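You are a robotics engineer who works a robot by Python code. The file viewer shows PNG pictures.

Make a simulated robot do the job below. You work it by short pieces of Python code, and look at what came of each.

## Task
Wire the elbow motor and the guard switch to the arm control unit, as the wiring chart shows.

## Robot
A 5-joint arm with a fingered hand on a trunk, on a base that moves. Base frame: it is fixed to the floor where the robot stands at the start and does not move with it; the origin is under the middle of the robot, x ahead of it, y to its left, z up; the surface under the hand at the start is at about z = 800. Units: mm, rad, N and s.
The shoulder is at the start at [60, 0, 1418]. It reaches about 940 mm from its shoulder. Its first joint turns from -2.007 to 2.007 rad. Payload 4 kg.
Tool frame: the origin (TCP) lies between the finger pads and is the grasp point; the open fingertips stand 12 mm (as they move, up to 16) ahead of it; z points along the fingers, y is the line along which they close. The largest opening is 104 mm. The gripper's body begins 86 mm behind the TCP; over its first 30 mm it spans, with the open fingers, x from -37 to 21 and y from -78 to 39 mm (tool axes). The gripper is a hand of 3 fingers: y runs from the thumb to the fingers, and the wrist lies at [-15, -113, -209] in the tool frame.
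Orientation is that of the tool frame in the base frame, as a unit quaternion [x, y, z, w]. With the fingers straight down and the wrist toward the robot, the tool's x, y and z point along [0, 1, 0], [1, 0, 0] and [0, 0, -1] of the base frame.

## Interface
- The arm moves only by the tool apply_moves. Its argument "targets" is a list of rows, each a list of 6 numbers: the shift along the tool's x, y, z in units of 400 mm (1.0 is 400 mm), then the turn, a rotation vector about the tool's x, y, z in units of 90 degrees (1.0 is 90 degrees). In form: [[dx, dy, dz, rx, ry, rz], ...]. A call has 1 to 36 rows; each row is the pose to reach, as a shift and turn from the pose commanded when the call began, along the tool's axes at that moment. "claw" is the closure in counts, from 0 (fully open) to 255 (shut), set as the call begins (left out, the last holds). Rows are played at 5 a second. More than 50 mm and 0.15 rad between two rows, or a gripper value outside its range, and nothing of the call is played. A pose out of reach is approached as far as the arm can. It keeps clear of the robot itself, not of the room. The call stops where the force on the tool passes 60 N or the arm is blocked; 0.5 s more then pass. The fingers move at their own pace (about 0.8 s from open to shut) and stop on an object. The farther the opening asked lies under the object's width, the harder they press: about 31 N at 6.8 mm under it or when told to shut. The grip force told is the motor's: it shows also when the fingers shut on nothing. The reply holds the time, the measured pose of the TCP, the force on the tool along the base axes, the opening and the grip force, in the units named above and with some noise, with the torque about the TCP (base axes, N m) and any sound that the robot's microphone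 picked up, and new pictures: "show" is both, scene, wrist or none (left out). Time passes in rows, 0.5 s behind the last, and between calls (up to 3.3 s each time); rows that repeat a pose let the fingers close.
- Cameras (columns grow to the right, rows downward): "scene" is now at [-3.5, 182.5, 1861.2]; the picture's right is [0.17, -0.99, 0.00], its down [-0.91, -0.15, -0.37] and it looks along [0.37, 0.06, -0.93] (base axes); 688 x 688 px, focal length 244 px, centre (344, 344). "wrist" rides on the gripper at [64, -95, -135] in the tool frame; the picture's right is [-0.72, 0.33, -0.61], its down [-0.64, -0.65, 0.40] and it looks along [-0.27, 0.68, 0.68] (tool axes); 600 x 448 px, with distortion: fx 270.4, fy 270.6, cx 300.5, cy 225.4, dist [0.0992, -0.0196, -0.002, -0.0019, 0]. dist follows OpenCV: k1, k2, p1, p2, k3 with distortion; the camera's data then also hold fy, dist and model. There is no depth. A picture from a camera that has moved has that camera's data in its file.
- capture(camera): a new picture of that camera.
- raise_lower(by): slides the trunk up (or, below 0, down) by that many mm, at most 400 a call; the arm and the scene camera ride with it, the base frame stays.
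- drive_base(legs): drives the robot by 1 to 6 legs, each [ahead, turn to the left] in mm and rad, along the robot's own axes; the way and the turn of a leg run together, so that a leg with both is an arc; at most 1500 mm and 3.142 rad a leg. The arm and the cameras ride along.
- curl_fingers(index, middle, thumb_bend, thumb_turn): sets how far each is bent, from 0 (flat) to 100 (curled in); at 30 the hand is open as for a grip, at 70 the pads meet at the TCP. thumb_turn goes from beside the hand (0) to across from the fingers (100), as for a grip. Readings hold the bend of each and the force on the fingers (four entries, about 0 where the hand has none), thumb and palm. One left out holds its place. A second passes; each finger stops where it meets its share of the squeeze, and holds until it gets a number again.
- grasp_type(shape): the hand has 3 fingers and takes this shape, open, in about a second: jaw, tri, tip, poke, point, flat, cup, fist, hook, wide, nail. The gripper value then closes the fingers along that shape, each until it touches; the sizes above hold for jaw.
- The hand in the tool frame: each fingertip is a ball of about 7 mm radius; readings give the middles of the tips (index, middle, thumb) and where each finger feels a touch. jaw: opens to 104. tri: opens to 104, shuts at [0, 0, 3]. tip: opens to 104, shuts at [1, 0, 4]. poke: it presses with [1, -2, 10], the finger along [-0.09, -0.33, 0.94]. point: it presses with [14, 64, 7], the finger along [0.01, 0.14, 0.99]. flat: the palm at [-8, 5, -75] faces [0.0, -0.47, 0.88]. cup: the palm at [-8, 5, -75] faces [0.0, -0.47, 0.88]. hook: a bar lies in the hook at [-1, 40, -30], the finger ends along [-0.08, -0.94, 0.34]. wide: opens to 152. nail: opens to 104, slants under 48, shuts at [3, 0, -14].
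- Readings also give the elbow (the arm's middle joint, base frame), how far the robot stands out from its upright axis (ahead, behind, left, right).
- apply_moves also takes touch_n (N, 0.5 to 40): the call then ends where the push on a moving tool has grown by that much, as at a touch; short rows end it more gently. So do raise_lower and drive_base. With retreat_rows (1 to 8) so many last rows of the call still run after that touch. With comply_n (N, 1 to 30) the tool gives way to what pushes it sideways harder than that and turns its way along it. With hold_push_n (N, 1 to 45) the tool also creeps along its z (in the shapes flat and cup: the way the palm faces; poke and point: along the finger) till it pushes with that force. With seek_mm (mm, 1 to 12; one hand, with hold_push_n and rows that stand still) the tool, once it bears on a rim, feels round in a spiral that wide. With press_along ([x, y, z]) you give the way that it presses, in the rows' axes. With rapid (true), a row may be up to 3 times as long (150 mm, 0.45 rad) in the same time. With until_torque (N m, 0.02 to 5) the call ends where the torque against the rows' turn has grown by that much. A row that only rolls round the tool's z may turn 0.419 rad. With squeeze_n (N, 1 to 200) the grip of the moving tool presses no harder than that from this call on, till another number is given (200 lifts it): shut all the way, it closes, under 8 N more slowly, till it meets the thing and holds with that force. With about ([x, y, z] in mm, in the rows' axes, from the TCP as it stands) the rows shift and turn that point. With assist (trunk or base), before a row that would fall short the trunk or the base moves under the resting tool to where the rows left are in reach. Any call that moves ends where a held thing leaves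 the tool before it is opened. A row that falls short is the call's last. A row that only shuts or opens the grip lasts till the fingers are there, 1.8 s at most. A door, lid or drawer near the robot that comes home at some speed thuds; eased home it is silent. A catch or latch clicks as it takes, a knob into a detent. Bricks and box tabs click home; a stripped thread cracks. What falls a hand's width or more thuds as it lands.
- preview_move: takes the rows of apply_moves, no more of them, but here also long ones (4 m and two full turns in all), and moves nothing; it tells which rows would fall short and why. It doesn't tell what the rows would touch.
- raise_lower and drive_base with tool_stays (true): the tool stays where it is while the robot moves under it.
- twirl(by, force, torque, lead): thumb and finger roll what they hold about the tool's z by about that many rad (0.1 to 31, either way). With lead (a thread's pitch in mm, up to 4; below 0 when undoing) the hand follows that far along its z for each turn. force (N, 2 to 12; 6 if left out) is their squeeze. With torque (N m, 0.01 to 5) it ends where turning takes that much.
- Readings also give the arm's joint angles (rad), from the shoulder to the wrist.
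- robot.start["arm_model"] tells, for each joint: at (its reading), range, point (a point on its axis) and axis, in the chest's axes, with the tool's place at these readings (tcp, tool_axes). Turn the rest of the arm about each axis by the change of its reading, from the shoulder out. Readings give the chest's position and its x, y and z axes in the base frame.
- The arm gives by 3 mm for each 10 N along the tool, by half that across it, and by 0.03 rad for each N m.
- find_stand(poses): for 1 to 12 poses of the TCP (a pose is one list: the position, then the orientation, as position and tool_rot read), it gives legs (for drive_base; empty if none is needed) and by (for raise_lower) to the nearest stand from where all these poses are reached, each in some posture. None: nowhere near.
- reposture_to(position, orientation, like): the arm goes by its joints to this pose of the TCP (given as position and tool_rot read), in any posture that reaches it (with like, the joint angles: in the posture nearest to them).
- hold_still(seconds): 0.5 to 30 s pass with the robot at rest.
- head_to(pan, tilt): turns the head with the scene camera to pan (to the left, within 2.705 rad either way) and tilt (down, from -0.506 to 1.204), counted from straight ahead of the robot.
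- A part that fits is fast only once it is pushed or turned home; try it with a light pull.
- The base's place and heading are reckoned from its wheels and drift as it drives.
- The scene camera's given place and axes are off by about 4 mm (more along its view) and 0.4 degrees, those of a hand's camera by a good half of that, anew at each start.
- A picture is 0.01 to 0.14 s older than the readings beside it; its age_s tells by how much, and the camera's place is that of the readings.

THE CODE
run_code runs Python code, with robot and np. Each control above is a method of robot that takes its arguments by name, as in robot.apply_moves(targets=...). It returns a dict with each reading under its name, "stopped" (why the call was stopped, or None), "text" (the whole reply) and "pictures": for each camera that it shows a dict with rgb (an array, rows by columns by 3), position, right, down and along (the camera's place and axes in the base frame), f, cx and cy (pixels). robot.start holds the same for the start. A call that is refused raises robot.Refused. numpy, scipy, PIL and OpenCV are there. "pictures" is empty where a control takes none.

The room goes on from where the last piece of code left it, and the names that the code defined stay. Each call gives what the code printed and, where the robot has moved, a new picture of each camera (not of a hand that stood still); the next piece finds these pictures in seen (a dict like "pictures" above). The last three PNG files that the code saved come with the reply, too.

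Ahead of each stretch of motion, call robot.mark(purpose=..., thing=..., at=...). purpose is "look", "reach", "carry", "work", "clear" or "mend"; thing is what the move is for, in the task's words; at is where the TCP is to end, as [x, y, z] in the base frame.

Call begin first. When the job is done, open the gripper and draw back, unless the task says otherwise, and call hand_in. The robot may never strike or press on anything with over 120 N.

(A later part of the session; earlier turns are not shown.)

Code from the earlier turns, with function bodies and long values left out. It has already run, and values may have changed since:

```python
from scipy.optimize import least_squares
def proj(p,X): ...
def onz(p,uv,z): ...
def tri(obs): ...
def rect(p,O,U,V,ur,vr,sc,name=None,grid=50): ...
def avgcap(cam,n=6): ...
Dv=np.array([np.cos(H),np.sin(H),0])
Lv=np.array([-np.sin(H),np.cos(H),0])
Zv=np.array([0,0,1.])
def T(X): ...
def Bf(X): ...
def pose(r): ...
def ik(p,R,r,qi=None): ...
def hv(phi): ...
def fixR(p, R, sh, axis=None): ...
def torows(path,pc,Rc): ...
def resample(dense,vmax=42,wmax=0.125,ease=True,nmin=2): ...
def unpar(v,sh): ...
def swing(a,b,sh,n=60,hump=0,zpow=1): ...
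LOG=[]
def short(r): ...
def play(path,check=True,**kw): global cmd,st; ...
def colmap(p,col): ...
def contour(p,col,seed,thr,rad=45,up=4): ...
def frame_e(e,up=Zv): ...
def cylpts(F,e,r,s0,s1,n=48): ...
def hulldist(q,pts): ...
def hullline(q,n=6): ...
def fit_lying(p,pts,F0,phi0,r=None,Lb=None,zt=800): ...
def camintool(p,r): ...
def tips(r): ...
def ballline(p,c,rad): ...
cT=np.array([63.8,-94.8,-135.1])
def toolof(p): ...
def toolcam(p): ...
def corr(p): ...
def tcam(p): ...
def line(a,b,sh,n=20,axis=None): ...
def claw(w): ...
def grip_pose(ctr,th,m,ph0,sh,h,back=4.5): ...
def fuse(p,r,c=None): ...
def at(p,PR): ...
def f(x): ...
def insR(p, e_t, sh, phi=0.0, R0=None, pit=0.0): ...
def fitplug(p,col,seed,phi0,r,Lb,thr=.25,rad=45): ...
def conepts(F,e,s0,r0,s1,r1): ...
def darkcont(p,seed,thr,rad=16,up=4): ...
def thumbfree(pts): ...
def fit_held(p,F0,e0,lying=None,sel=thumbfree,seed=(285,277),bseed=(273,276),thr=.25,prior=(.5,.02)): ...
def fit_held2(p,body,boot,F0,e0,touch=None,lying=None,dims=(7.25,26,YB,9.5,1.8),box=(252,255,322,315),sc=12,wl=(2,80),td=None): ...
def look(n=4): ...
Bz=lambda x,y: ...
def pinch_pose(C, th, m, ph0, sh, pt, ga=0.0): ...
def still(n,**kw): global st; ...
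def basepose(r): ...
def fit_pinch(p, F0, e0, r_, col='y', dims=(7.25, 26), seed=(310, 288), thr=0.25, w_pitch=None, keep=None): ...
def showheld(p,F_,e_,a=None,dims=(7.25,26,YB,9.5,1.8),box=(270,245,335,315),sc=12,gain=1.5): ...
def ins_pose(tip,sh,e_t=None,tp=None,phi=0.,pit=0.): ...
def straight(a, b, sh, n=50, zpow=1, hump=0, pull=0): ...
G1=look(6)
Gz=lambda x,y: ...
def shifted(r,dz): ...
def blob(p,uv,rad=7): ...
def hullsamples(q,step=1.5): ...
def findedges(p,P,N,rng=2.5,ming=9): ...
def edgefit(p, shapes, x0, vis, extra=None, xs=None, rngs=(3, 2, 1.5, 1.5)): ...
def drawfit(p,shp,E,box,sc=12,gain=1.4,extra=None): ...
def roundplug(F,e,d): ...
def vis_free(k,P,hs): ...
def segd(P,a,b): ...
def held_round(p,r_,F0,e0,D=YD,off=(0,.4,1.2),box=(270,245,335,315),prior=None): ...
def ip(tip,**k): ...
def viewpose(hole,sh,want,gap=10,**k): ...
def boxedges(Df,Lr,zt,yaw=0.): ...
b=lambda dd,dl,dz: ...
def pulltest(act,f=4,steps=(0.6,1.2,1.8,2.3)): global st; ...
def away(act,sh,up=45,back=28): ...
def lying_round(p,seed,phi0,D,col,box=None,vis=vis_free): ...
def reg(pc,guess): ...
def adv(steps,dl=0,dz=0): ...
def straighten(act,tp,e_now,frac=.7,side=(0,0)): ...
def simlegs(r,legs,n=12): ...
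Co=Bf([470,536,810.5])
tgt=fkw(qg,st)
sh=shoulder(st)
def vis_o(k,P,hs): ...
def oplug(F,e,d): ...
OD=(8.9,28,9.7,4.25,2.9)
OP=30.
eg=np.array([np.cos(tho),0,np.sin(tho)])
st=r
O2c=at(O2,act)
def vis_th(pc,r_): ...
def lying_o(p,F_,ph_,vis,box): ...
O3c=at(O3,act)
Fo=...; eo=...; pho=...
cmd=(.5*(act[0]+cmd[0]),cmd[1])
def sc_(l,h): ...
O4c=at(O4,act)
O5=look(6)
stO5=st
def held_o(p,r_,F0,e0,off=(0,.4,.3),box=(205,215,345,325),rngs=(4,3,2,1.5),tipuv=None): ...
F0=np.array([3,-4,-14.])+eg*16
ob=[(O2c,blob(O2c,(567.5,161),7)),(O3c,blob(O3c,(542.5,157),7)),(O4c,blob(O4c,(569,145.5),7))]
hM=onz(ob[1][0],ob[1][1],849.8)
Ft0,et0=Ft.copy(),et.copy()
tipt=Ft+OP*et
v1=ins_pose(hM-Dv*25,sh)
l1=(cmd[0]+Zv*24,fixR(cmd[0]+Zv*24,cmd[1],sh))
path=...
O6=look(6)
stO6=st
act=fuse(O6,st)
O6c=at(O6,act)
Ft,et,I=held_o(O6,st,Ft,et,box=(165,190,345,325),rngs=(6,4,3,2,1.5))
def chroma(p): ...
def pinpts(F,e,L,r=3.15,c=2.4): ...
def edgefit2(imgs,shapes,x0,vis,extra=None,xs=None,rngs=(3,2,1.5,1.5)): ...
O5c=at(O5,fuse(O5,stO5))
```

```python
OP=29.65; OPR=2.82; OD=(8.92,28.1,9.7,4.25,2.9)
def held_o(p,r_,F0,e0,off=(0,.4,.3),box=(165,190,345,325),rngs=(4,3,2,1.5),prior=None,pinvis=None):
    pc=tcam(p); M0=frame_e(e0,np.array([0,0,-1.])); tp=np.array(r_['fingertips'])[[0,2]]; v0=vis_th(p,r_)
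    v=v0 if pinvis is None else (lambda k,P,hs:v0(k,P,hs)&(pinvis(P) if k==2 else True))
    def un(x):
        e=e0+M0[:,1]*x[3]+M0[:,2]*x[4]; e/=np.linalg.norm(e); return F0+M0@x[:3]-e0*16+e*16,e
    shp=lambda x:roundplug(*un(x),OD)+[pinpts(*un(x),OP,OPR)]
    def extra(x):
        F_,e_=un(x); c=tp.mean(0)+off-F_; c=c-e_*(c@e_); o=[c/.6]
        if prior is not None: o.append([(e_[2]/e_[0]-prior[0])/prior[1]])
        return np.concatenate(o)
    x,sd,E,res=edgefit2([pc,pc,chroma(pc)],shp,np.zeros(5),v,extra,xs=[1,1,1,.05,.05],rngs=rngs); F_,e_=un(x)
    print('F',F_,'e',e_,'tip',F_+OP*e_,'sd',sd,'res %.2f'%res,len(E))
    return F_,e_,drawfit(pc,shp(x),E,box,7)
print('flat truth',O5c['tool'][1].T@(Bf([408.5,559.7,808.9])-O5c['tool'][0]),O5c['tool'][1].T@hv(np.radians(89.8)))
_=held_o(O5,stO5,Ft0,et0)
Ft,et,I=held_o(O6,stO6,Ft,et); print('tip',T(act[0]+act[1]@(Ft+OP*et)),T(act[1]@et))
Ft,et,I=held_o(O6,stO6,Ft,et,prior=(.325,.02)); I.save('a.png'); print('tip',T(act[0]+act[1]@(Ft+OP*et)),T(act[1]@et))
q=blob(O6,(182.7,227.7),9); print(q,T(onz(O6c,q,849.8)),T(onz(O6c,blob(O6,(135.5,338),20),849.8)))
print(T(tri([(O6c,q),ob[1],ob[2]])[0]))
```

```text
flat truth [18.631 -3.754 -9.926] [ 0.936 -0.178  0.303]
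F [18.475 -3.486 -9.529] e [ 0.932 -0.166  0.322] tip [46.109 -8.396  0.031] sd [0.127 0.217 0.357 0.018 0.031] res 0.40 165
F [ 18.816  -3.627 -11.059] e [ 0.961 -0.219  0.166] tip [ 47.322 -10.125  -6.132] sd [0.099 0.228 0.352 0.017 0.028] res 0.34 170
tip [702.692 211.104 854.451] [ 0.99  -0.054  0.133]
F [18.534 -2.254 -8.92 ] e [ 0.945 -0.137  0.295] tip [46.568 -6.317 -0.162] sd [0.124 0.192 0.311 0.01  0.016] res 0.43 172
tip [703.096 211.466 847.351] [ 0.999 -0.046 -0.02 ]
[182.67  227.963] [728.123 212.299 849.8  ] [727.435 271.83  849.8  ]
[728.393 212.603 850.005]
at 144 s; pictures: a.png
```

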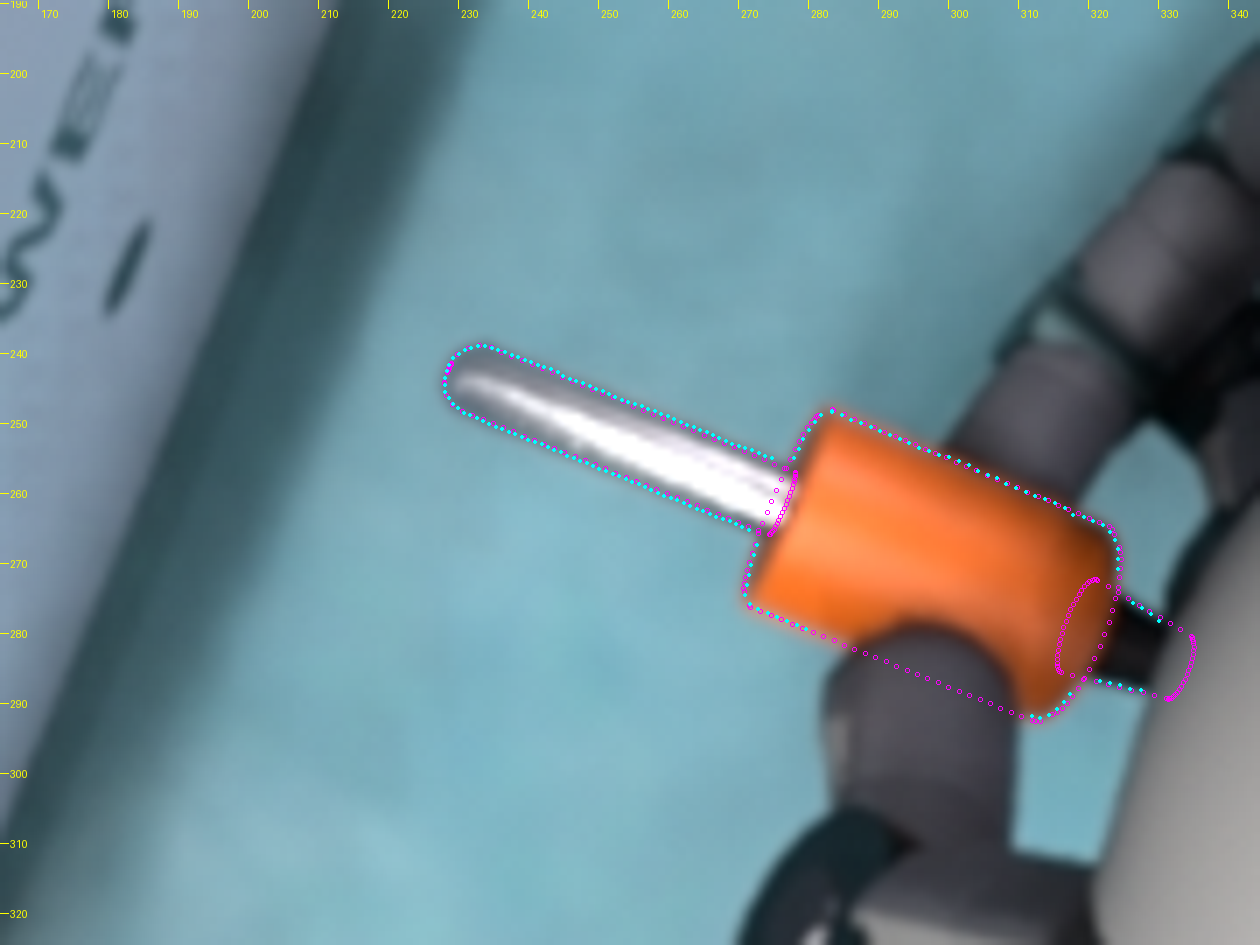

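```python
hM=Bf([728.2,212.4,849.9]); tipt=Ft+OP*et; dP=(act[0]-cmd[0])*.8
goal=ip(hM-Dv*4)
robot.mark(purpose='work',thing='orange plug into elbow motor POWER',at=list(np.round(ip(hM+Dv*OP)[0])))
r=play(resample(straight(cmd,goal,sh),vmax=9,wmax=.05),check=False)
O7=look(6); stO7=st; act=fuse(O7,st); O7c=at(O7,act)
far=lambda P:P[:,0]>240
_=held_o(O7,st,Ft,et)
Ft,et,I=held_o(O7,st,Ft,et,prior=(.315,.015)); I.save('a.png'); print('tip',T(act[0]+act[1]@(Ft+OP*et)),T(act[1]@et))
q=blob(O7,proj(O7c,hM)[0],9); print(q,T(onz(O7c,q,849.9)))
```

```text
t 145.1 stop: None | T [678.399 220.18  839.2  ] F(T) [ 0.362 -0.399 -0.4  ] tq [0.028 0.01  0.01 ] | w 11.5 gf 7.6 [9.1, 0.0, 0.1, 0.1, 9.1, 0.0] q [1.695 1.255 1.129 0.588 1.461] zc 1231.1
    fingertips: [[3.3, 12.4, -13.8], [-8.7, -1.9, -58.8], [3.1, -14.0, -14.8]] / touch: [[1.5, 9.0, -14.7], -, [2.5, -9.6, -15.4]] / joints allow a turn about the tool's z of: [0.349, 0.0]
    err to aim (T) [-1.48   0.27   0.677] rot [-0.001 -0.002  0.001]
F [ 19.347  -4.233 -12.036] e [ 0.963 -0.231  0.143] tip [ 47.887 -11.069  -7.81 ] sd [0.125 0.239 0.377 0.017 0.028] res 0.38 165
F [18.929 -2.557 -9.459] e [ 0.948 -0.14   0.286] tip [47.037 -6.706 -0.982] sd [0.099 0.199 0.309 0.008 0.013] res 0.55 172
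tip [724.131 211.575 851.66 ] [ 1.    -0.003  0.011]
code46:6: RuntimeWarning: invalid value encountered in divide
  return np.array([(w*xx).sum(),(w*yy).sum()])/w.sum()
[nan nan] [nan nan nan]
at 145 s; pictures: scene, wrist, a.png
```

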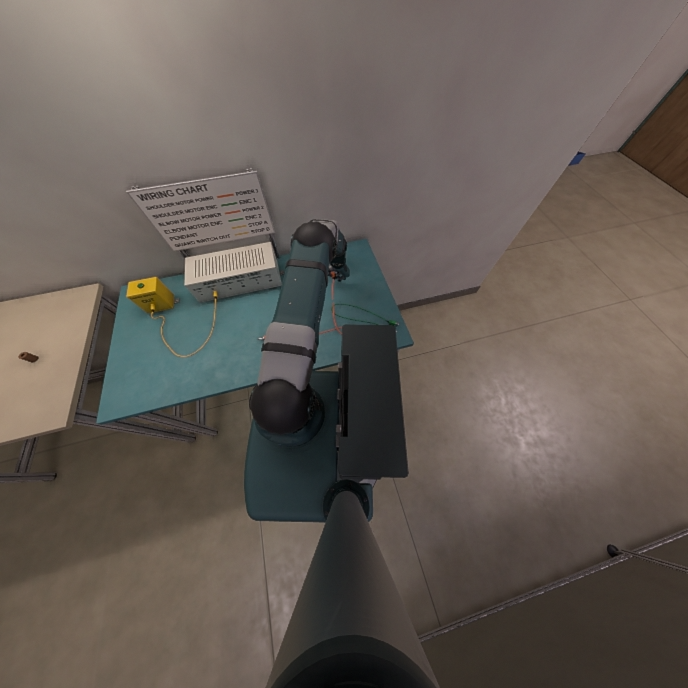

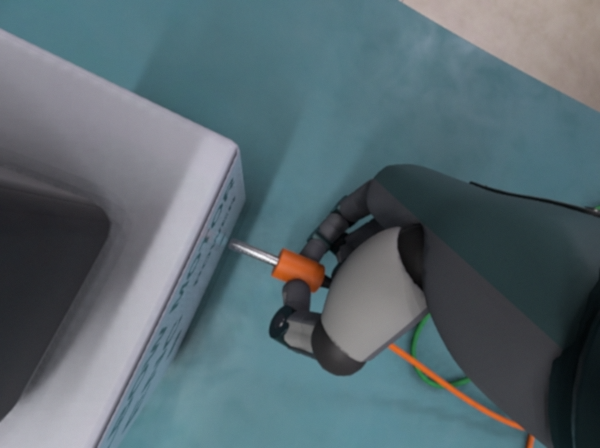

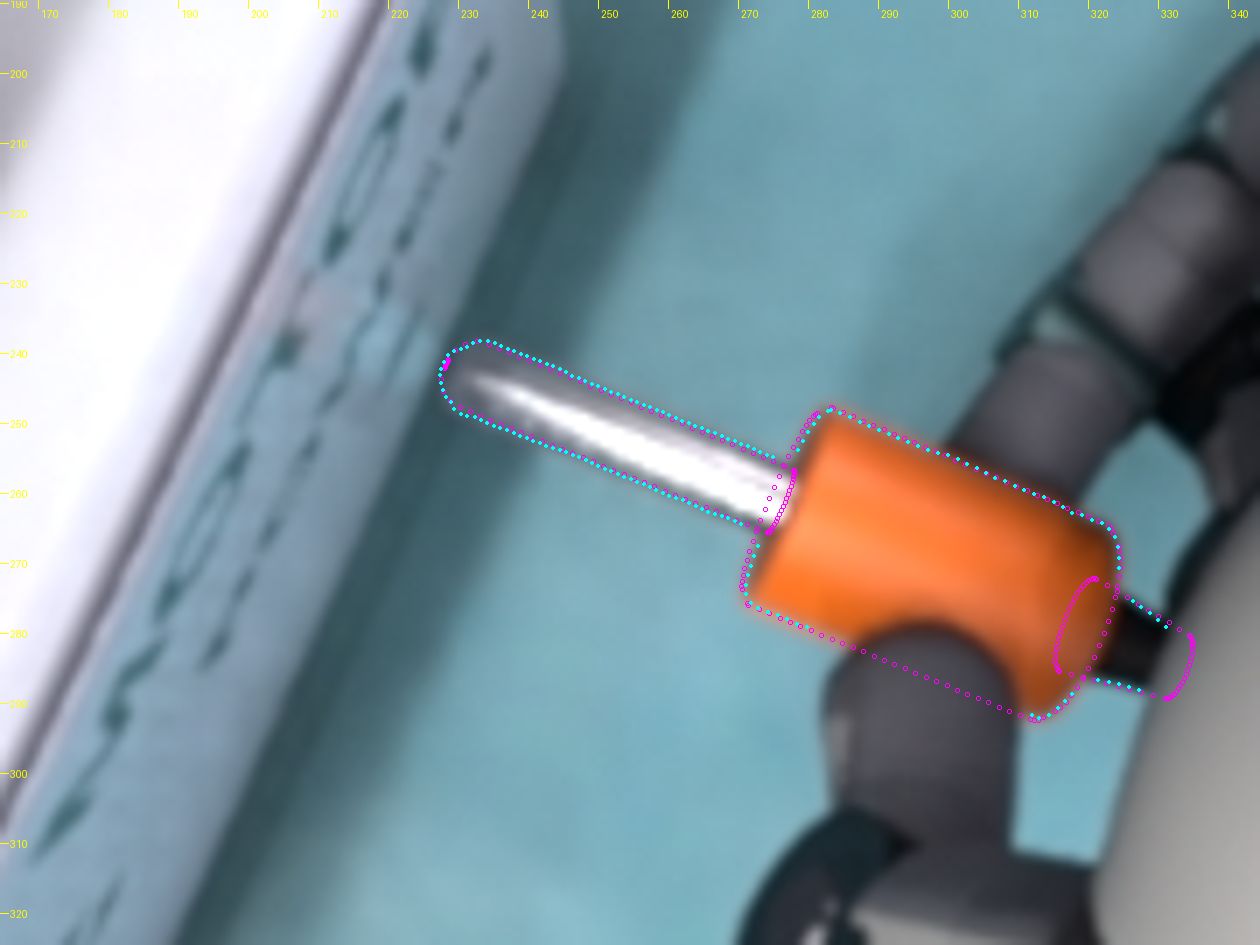

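```python
r=play(adv((1.5,3,4.5,6,7.5,9.5,12,15),dl=.3,dz=-.6),touch_n=2.5,check=False)
O8=look(4); act=fuse(O8,st)
pv=lambda P:P[:,0]>258
Ft,et_,I=held_o(O8,st,Ft,et,prior=(.31,.02),pinvis=pv); I.save('a.png'); print('tip',T(act[0]+act[1]@(Ft+OP*et_)),T(act[1]@et_))
```

```text
t 147.0 stop: None | T [693.521 220.256 835.6  ] F(T) [-2.119 -0.041  0.5  ] tq [ 0.023 -0.034 -0.01 ] | w 11.6 gf 7.4 [8.1, 0.1, 0.1, 0.0, 7.8, 0.0] q [1.686 1.302 1.035 0.637 1.47 ] zc 1231.1
    fingertips: [[3.3, 12.4, -13.8], [-8.3, -2.2, -57.9], [2.2, -14.6, -15.2]] / touch: [[2.0, 7.5, -13.6], -, [2.9, -9.5, -14.6]] / joints allow a turn about the tool's z of: [0.349, 0.0]
    err to aim (T) [-1.358  0.046 -2.323] rot [ 0.001 -0.002  0.001]
F [17.996 -2.204 -8.967] e [ 0.949 -0.122  0.29 ] tip [46.14  -5.826 -0.368] sd [0.131 0.25  0.387 0.011 0.016] res 0.44 105
tip [737.594 211.441 847.228] [ 1.    -0.015 -0.003]
at 147 s; pictures: scene, wrist, a.png
```

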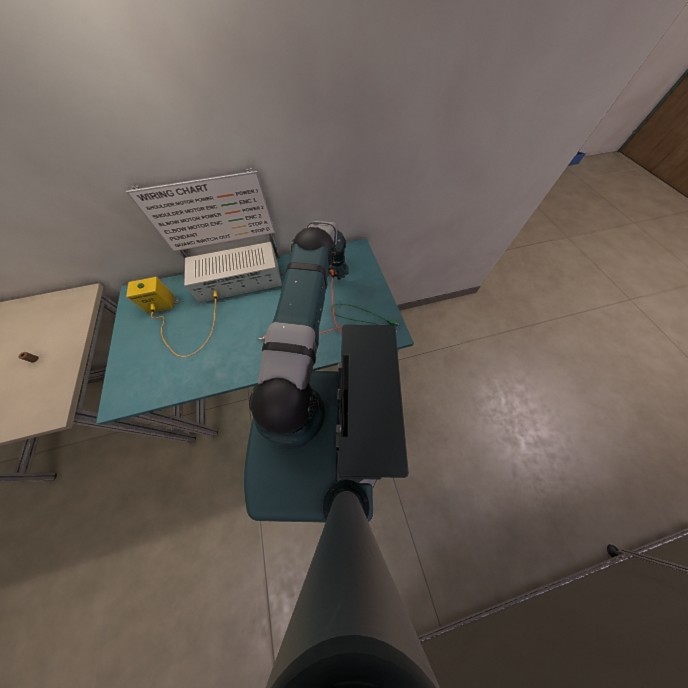

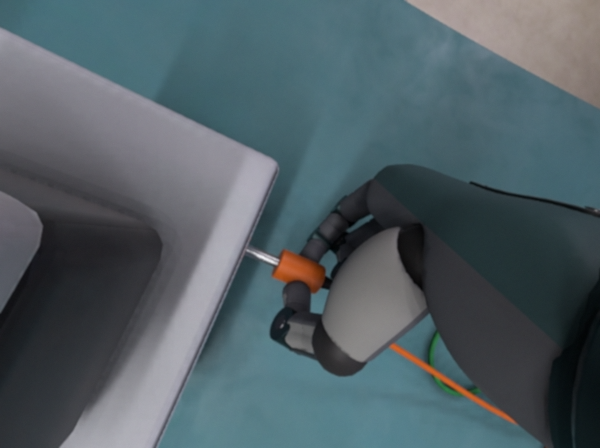

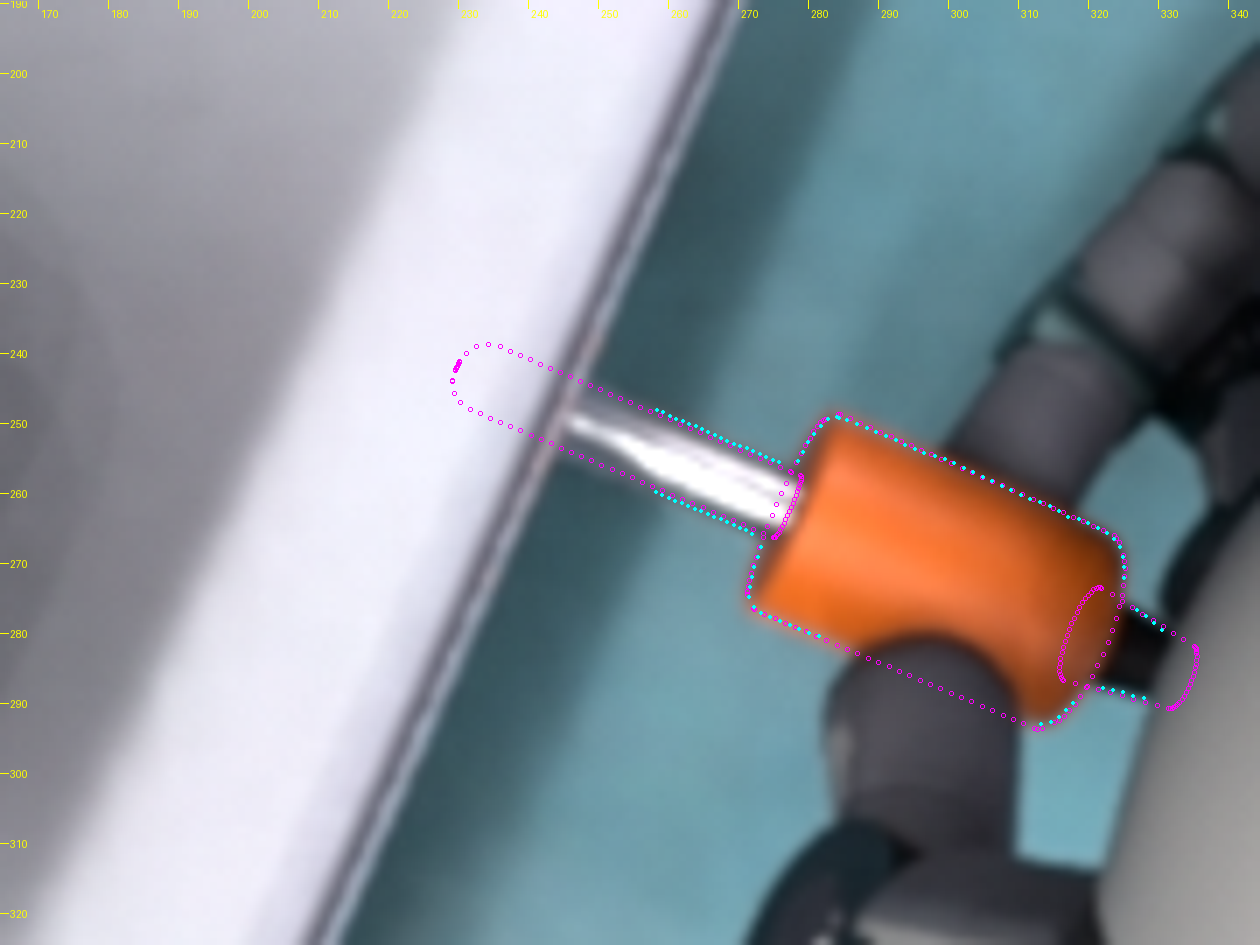

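```python
r=play(adv((1,2.5,4.5,6.5,8.5,10.5,12.5,14.5),dl=.4,dz=1.3),touch_n=9,check=False,claw=255,squeeze_n=25)
act=pose(st)
if r['stopped'] is None: r=still(8,hold_push_n=18,press_along=list(act[1].T@Dv))
O9=look(4); act=fuse(O9,st)
Ft,et_,I=held_o(O9,st,Ft,et,prior=(.31,.03),pinvis=lambda P:P[:,0]>900); I.save('a.png'); print('front',T(act[0]+act[1]@Ft),T(act[1]@et_))
```

```text
t 149.3 stop: stopped in row 8: the force on the tool changed by as much as was asked; the commanded pose now lies on the row's line, as far along as the tool got | T [704.803 219.757 836.8  ] F(T) [-2.799 -0.507 -1.1  ] tq [ 0.001 -0.032 -0.02 ] | w 11.2 gf 26.1 [23.6, 0.0, 0.0, 0.1, 22.5, 0.0] q [1.679 1.332 0.969 0.674 1.478] zc 1231.0
    fingertips: [[3.7, 12.3, -13.6], [-8.3, -2.2, -57.9], [2.1, -14.8, -15.7]] / touch: [[3.5, 8.8, -13.9], -, [2.5, -9.0, -16.1]] / joints allow a turn about the tool's z of: [0.349, 0.0] / stopped in row 8: the force on the tool changed by as much as was asked; the commanded pose now lies on the row's line, as far along as the tool got
    err to aim (T) [-4.577 -0.853 -2.423] rot [-0.002 -0.003 -0.003]
F [17.369 -1.654 -9.102] e [ 0.942 -0.126  0.31 ] tip [45.306 -5.388  0.101] sd [0.153 0.256 0.395 0.015 0.023] res 0.24 65
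front [717.878 211.777 847.849] [ 1.    -0.001 -0.018]
at 149 s; pictures: scene, wrist, a.png
```

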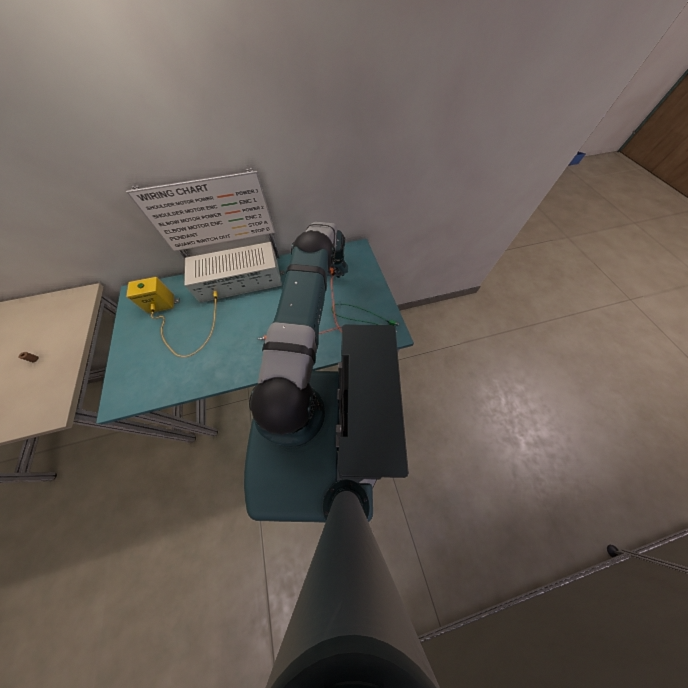

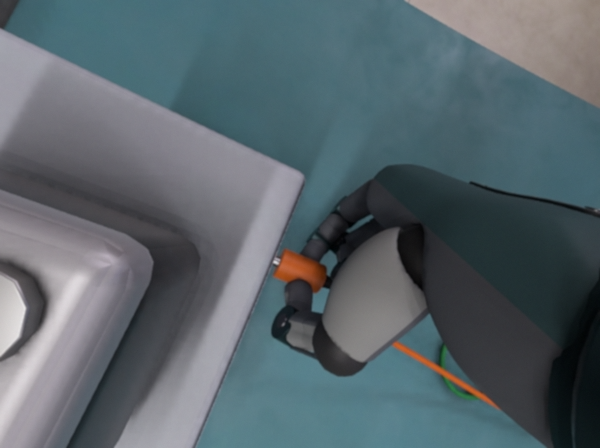

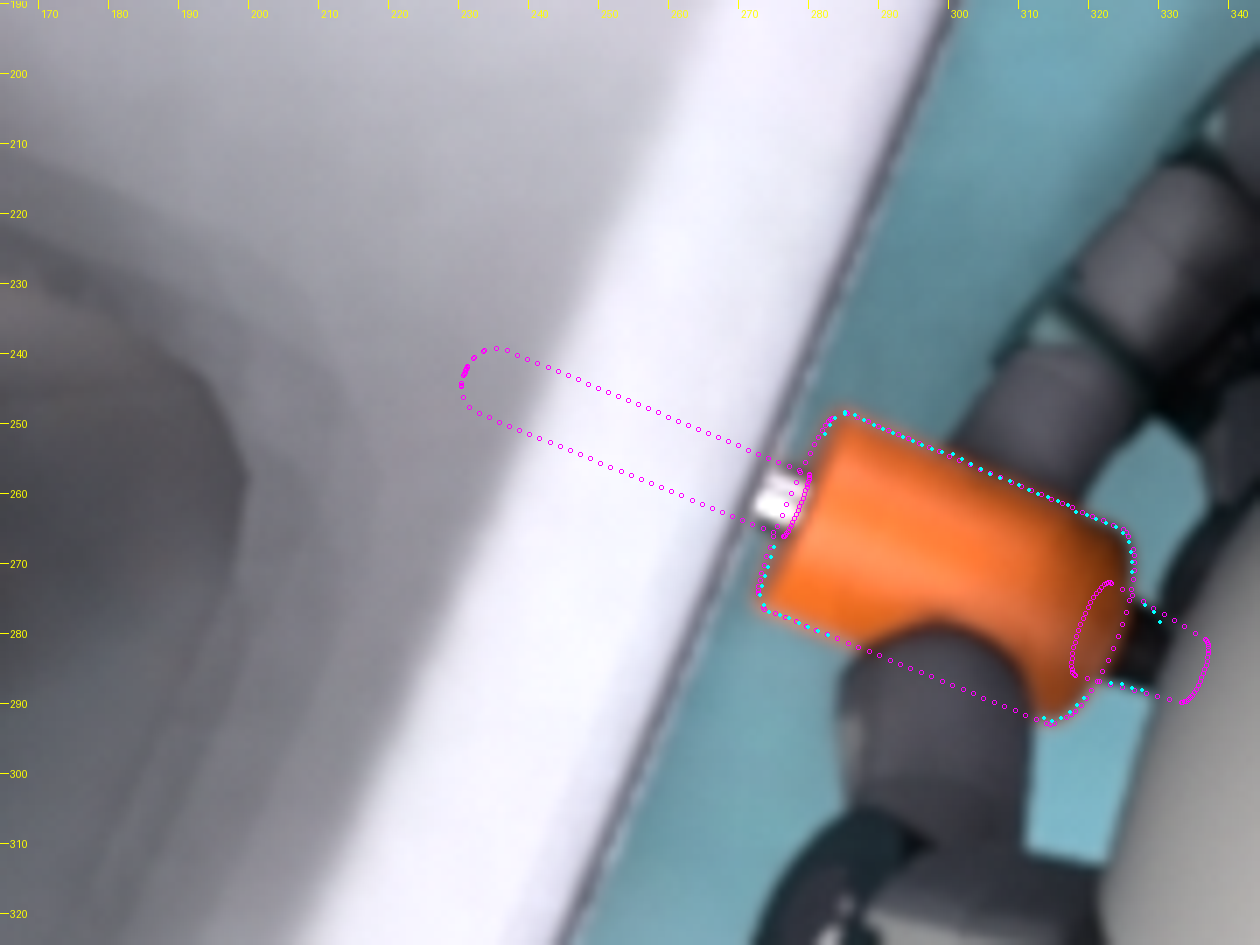

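```python
r=still(9,hold_push_n=19,press_along=list(act[1].T@Dv))
O10=look(4); act=fuse(O10,st)
Ft,et_,I=held_o(O10,st,Ft,et_,prior=(.32,.03),pinvis=lambda P:P[:,0]>900,box=(240,210,345,325)); I.save('a.png'); print('front',T(act[0]+act[1]@Ft),T(act[1]@et_))
```

```text
t 151.3 stop: None | T [715.103 220.174 836.6  ] F(T) [-11.857  -0.249  -1.4  ] tq [ 0.022 -0.173 -0.14 ] | w 11.3 gf 25.3 [23.2, 0.0, 0.1, 0.1, 22.5, 0.0] q [1.672 1.379 0.869 0.73  1.487] zc 1231.6
    mean force: [-9.09, 2.8, -0.85] / fingertips: [[3.7, 12.3, -13.6], [-8.3, -2.2, -57.9], [1.1, -13.9, -15.9]] / touch: [[2.9, 9.2, -14.0], -, [0.9, -9.6, -16.0]] / joints allow a turn about the tool's z of: [0.175, 0.0] / heard: snap
F [ 16.747  -2.351 -10.126] e [ 0.943 -0.155  0.294] tip [44.712 -6.936 -1.407] sd [0.237 0.349 0.494 0.022 0.026] res 0.28 28
front [728.402 212.038 849.086] [1.    0.011 0.01 ]
at 151 s; pictures: scene, wrist, a.png
```

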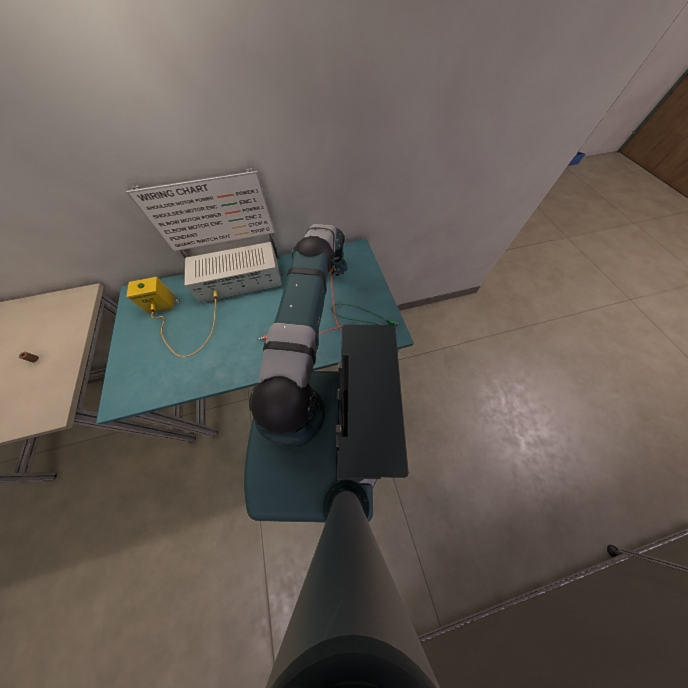

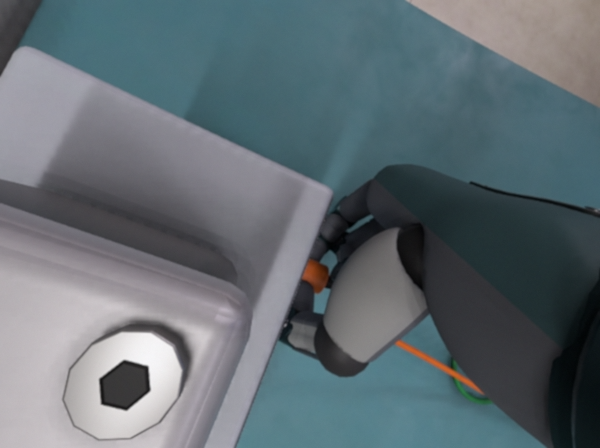

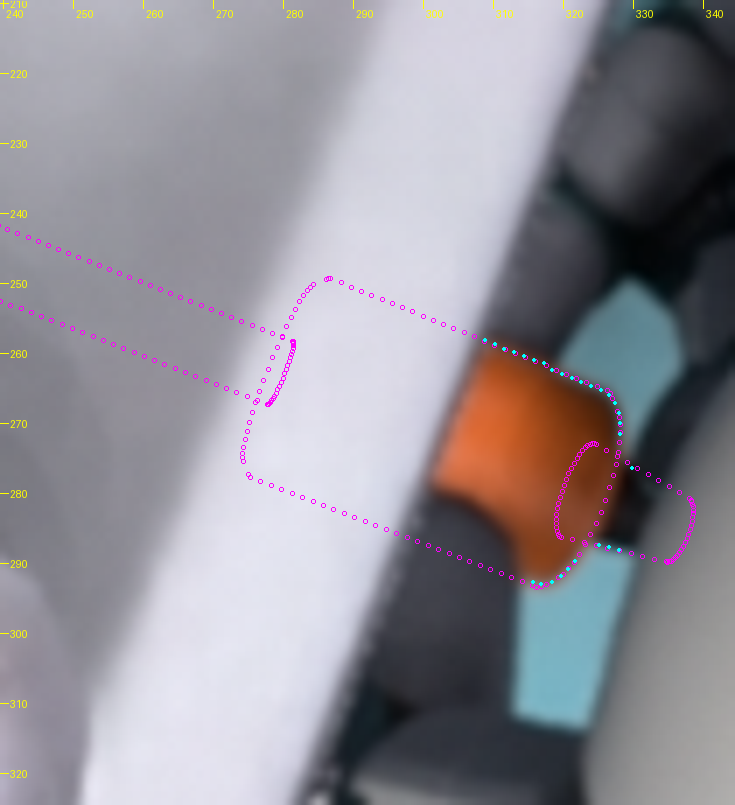

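```python
r=pulltest(act,f=15.5,steps=(2.5,4.3,5.5,6.3,7,7.7,8.4,9.1))
O11=look(4); act=fuse(O11,st)
Ft,et_,I=held_o(O11,st,Ft,et_,prior=(.32,.03),pinvis=lambda P:P[:,0]>900,box=(240,210,345,325)); print('front',T(act[0]+act[1]@Ft),T(act[1]@et_))
S5,_=avgcap('scene',6); rect(S5,[0,0,808],-Lv,Dv,(-700,-100),(300,760),2,'a.png',50)
```

```text
t 153.2 stop: None | T [712.154 220.358 838.2  ] F(T) [ 3.624 -1.426 -3.5  ] tq [ 0.048 -0.014  0.13 ] | w 10.7 gf 25.4 [24.0, 0.0, 0.1, 0.1, 21.0, 0.0] q [1.674 1.354 0.916 0.7   1.478] zc 1231.0
    fingertips: [[3.7, 12.3, -13.6], [-8.3, -2.2, -57.9], [3.1, -13.9, -16.1]] / touch: [[2.7, 8.5, -14.6], -, [4.2, -9.3, -14.9]] / joints allow a turn about the tool's z of: [0.349, 0.0]
F [19.309 -2.427 -9.627] e [ 0.948 -0.128  0.291] tip [47.419 -6.222 -0.994] sd [0.236 0.336 0.494 0.019 0.025] res 0.16 36
front [728.056 212.151 850.2  ] [ 1.    -0.007  0.001]
at 153 s; pictures: scene, wrist, a.png
```

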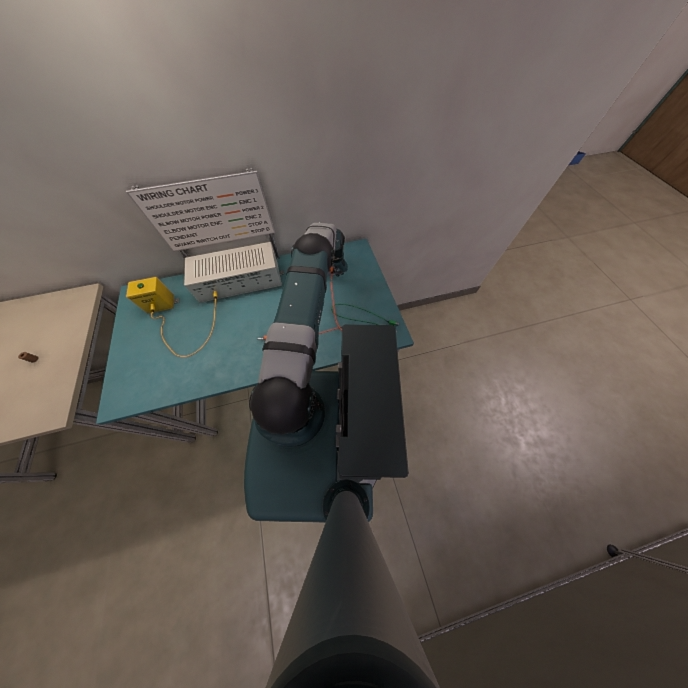

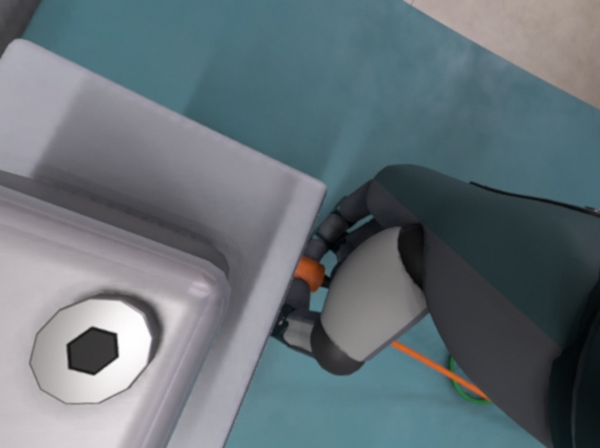

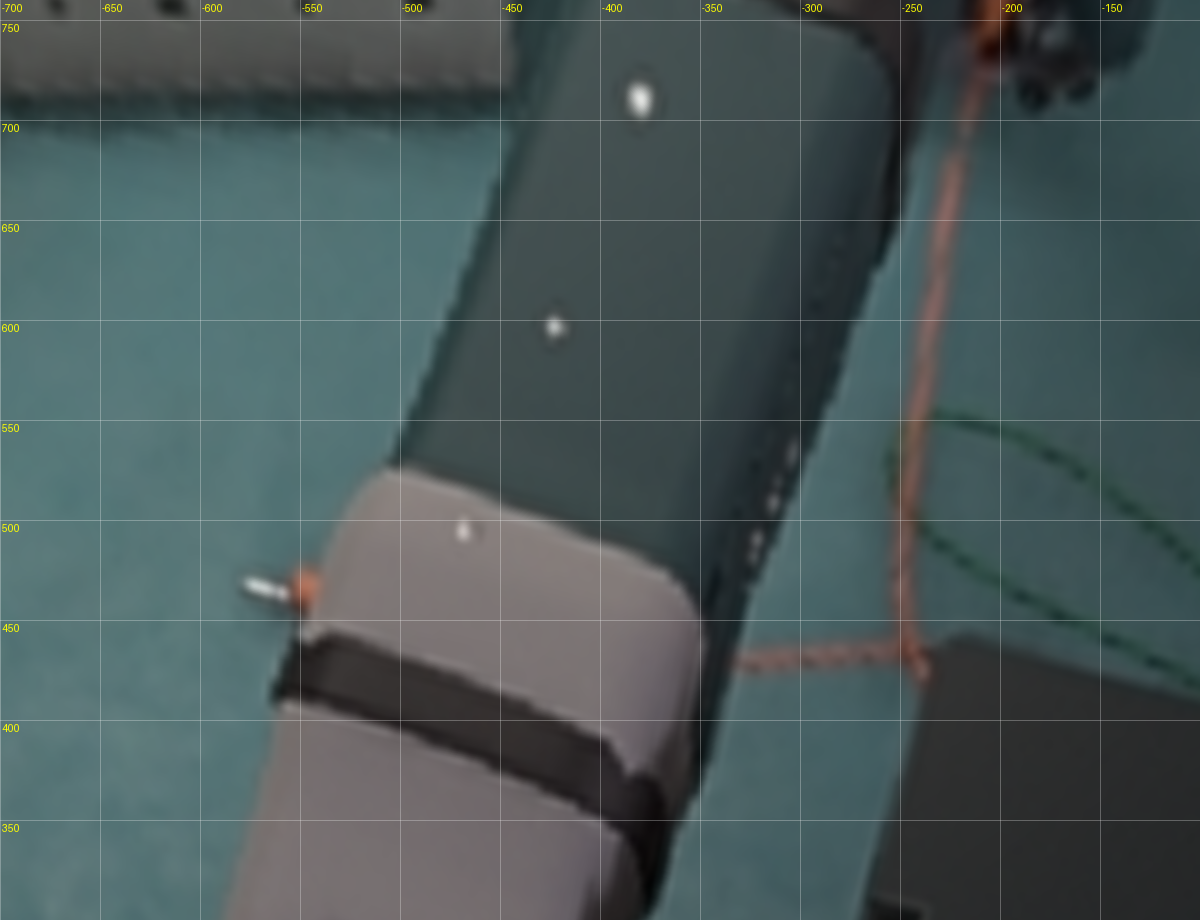

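```python
tho=np.radians(16)
pg,Rg,phh=pinch_pose(Fo-eo*16+Zv*36,tho,-1,pho,sh,np.array([2.5,-1,-14.3])); print(T(pg),np.degrees(phh))
cmd=act; aw=away(act,sh)
path=resample(straight(aw[-1],(pg,Rg),sh,zpow=2,hump=8),vmax=42,wmax=.125)
G_=Bf([[402,20,807],[368,42,807]])
for i,PR in enumerate(aw+path): print(i,T(PR[0]),proj(at(G1,PR),G_).round().ravel(),np.linalg.norm(G_[0]-PR[0]-PR[1]@cT).round())
```

```text
[465.55  537.627 830.465] 79.5545307833692
0 [710.816 220.627 837.879] [680. 199. 703. 236.] 440.0
1 [705.542 217.466 842.661] [666. 201. 689. 237.] 437.0
2 [693.992 211.144 855.223] [634. 204. 656. 239.] 432.0
3 [677.809 209.037 882.41 ] [584. 203. 604. 235.] 434.0
4 [668.722 223.104 883.386] [586. 206. 607. 239.] 435.0
5 [650.816 250.824 884.677] [592. 213. 612. 248.] 439.0
6 [633.276 277.976 885.017] [600. 222. 619. 258.] 446.0
7 [616.113 304.547 884.347] [610. 233. 628. 270.] 454.0
8 [599.331 330.525 882.645] [621. 246. 639. 284.] 465.0
9 [582.938 355.903 879.919] [635. 262. 652. 302.] 476.0
10 [566.934 380.679 876.208] [650. 282. 667. 322.] 489.0
11 [551.31  404.865 871.594] [668. 305. 685. 347.] 503.0
12 [536.063 428.468 866.152] [688. 333. 705. 376.] 517.0
13 [521.179 451.51  859.988] [711. 367. 728. 412.] 531.0
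14 [506.644 474.011 853.195] [736. 407. 752. 453.] 545.0
15 [492.431 496.013 845.884] [762. 453. 782. 503.] 559.0
16 [478.517 517.552 838.144] [796. 510. 819. 567.] 572.0
17 [469.621 531.324 832.919] [822. 555. 849. 617.] 580.0
18 [465.55  537.627 830.465] [836. 578. 865. 643.] 584.0
at 153 s; pictures: none, as the robot has not moved
```

```python
import inspect
print(len(aw),len(path), T(pg), T(act[0]))
```

```text
4 15 [465.55  537.627 830.465] [712.316 220.627 837.879]
at 153 s; pictures: none, as the robot has not moved
```

```python
cmd=act
for p,R in aw+path: print(T(p),T(R[:,2]))
robot.mark(purpose='clear',thing='orange plug in motor POWER',at=list(map(float,aw[-1][0])))
r=play([act]+aw,claw=claw(30))
robot.mark(purpose='reach',thing='second plug of the orange lead',at=list(map(float,path[-1][0])))
r=play(path)
```

```text
[710.816 220.627 837.879] [ 0.296  0.527 -0.797]
[705.542 217.466 842.661] [ 0.296  0.526 -0.797]
[693.992 211.144 855.223] [ 0.296  0.524 -0.799]
[677.809 209.037 882.41 ] [ 0.296  0.522 -0.8  ]
[668.722 223.104 883.386] [ 0.281  0.525 -0.803]
[650.816 250.824 884.677] [ 0.25   0.528 -0.812]
[633.276 277.976 885.017] [ 0.218  0.525 -0.823]
[616.113 304.547 884.347] [ 0.187  0.517 -0.835]
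[599.331 330.525 882.645] [ 0.158  0.505 -0.849]
[582.938 355.903 879.919] [ 0.13   0.488 -0.863]
[566.934 380.679 876.208] [ 0.106  0.468 -0.878]
[551.31  404.865 871.594] [ 0.084  0.444 -0.892]
[536.063 428.468 866.152] [ 0.067  0.417 -0.906]
[521.179 451.51  859.988] [ 0.054  0.388 -0.92 ]
[506.644 474.011 853.195] [ 0.045  0.358 -0.932]
[492.431 496.013 845.884] [ 0.042  0.328 -0.944]
[478.517 517.552 838.144] [ 0.043  0.298 -0.953]
[469.621 531.324 832.919] [ 0.047  0.28  -0.959]
[465.55  537.627 830.465] [ 0.049  0.271 -0.961]
t 155.7 stop: None | T [677.22  208.432 883.7  ] F(T) [ 0.059  0.129 -0.3  ] tq [-0.007  0.019 -0.02 ] | w 31.3 gf 0.0 [0.0, 0.1, 0.0, 0.0, 0.1, 0.0] q [1.712 1.159 1.18  0.634 1.445] zc 1231.0
    fingertips: [[1.7, 23.1, -14.8], [-8.7, -3.9, -47.9], [2.6, -23.0, -13.9]] / joints allow a turn about the tool's z of: [0.349, 0.0]
    err to aim (T) [-0.589 -0.605  1.29 ] rot [ 0.004  0.001 -0.005]
t 159.2 stop: None | T [466.646 537.682 832.2  ] F(T) [ 0.397 -0.493  0.1  ] tq [-0.029  0.021  0.   ] | w 31.3 gf 0.0 [0.1, 0.0, 0.1, 0.1, 0.0, 0.1] q [ 1.129  0.988  2.311 -0.845  0.445] zc 1232.1
    fingertips: [[1.7, 23.1, -14.8], [-8.7, -3.9, -47.9], [2.6, -23.0, -13.9]] / joints allow a turn about the tool's z of: [0.0, 0.0]
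    err to aim (T) [1.096 0.056 1.735] rot [-0.     0.007 -0.006]
at 159 s; pictures: scene, wrist
```

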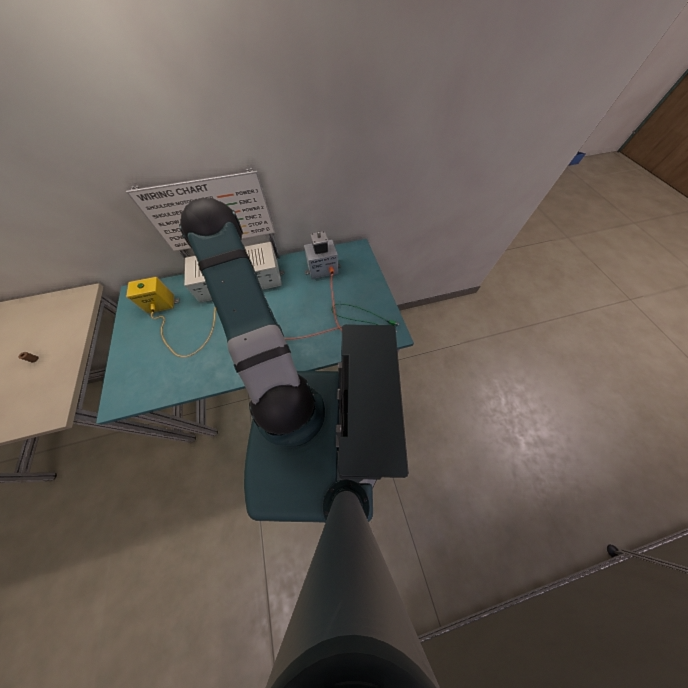

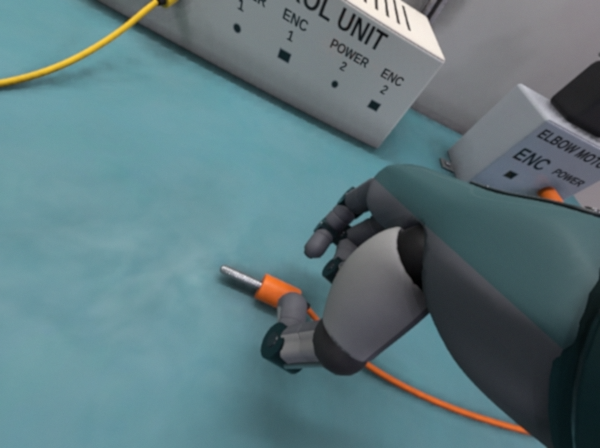

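```python
p=look(4); r=st
print(T(Fo),np.degrees(pho),np.degrees(tho))
pc=tcam(p)
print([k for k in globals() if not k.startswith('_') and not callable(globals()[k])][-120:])
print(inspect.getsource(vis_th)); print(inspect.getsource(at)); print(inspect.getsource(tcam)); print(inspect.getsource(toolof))
PRf=fuse(p,r,cmd); print(T(PRf[0]))
```

```text
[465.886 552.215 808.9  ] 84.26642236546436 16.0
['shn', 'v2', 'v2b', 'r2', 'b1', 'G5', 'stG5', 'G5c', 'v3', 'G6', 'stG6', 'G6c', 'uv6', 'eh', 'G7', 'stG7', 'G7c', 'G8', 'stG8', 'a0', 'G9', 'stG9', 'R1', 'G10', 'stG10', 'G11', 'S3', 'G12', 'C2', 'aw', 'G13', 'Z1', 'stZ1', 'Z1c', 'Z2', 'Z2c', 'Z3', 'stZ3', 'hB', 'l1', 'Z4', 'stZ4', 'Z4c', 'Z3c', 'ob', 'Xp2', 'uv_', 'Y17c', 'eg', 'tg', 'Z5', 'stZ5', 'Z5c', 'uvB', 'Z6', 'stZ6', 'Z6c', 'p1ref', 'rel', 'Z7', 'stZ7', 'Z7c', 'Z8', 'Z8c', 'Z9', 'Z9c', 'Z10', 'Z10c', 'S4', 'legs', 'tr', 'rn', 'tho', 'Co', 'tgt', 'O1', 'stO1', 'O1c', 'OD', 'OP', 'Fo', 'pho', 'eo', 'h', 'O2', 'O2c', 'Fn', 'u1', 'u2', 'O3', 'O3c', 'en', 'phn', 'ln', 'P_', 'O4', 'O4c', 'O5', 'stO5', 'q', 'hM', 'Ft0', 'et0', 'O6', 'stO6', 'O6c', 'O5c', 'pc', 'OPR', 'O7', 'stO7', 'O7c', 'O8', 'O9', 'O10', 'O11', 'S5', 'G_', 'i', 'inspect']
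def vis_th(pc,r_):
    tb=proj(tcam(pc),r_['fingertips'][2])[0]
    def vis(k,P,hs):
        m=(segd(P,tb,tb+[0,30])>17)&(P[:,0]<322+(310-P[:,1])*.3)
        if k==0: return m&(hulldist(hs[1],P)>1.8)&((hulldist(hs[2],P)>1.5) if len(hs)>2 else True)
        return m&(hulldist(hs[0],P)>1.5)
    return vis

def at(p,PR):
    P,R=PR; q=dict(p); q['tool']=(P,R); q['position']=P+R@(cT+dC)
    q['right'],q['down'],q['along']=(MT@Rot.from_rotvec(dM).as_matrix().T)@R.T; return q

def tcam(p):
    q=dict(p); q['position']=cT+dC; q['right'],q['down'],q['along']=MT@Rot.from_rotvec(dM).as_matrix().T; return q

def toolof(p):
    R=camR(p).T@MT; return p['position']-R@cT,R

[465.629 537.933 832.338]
at 159 s; pictures: none, as the robot has not moved
```

```python
P1=p; stP1=r; P1c=at(p,PRf)
Fn,en,phn,im=lying_o(P1c,Fo,pho,vis_th(p,r),(205,240,345,340))
im.save('a.png') if hasattr(im,'save') else print(type(im))
print(T(Co), (Fo-Co)@eo, T(tgt[0]) if isinstance(tgt,tuple) else tgt)
print(tgt[1].T@(Co-tgt[0]))
```

```text
F [467.672 552.922 808.9  ] 84.20921513245715 res 0.12 55
[470.  536.  810.5] 15.722820637871626 [517.925 788.143 883.309]
[-265.746   23.173    4.054]
at 159 s; pictures: a.png
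```

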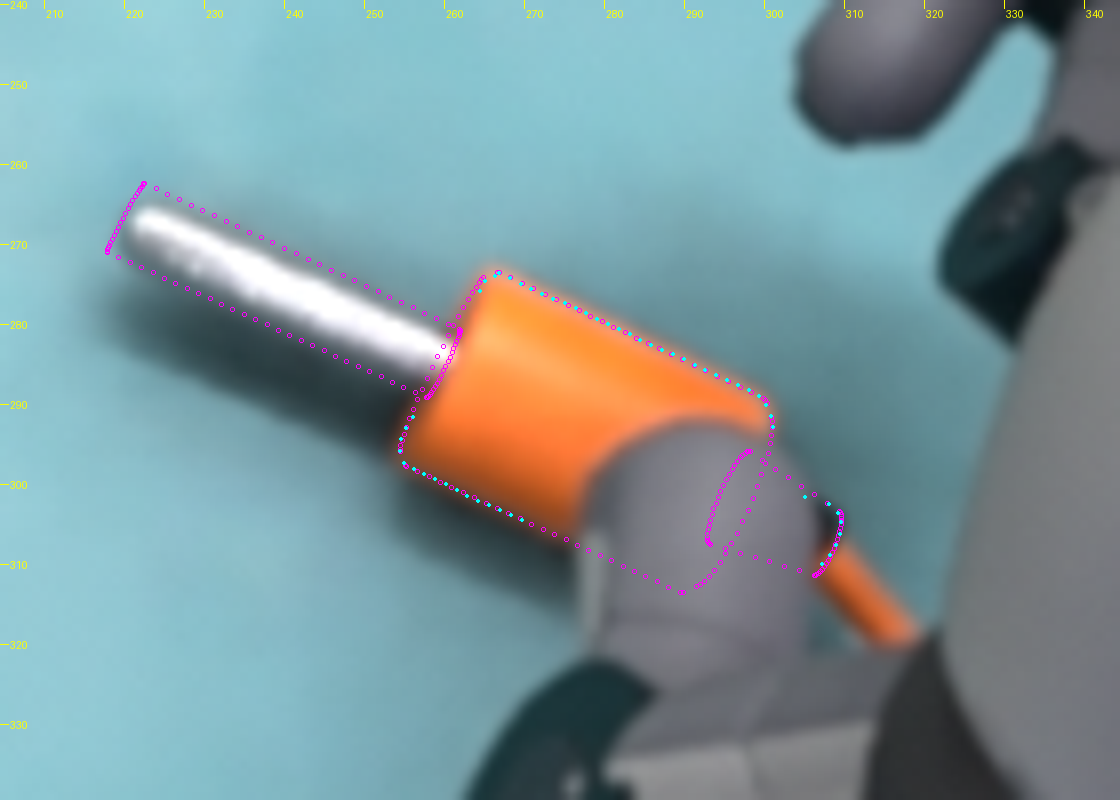

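```python
pt=np.array([2.5,-1,-14.3])
C=Fn-16*en; C[2]=809.0
pgr,Rgr,phg=pinch_pose(C,np.radians(16),-1,phn,sh,pt)
print(T(pgr),np.degrees(phg), T(PRf[0]-cmd[0]))
# heights of the open ball tips
print([T(pgr+Rgr@np.array(t)) for t in r['fingertips']])
dP=PRf[0]-cmd[0]; dP[2]=0
goal=(pgr,Rgr)
path=resample(straight(cmd,goal,sh),vmax=14,wmax=.1)
print(len(path)); print(robot.preview_move(targets=torows(path,*cmd))['text'])
```

```text
[467.319 538.337 794.565] 79.61011468529152 [0.079 0.307 1.873]
[array([489.599, 531.766, 809.26 ]), array([459.594, 517.828, 838.211]), array([444.456, 541.175, 808.643])]
5
every row is in reach
fingertips at the last pose, as now bent (base frame): [[645.0, 329.0, 810.0], [611.0, 326.0, 839.0], [605.0, 352.0, 811.0]]
at 159 s; pictures: scene, wrist
```

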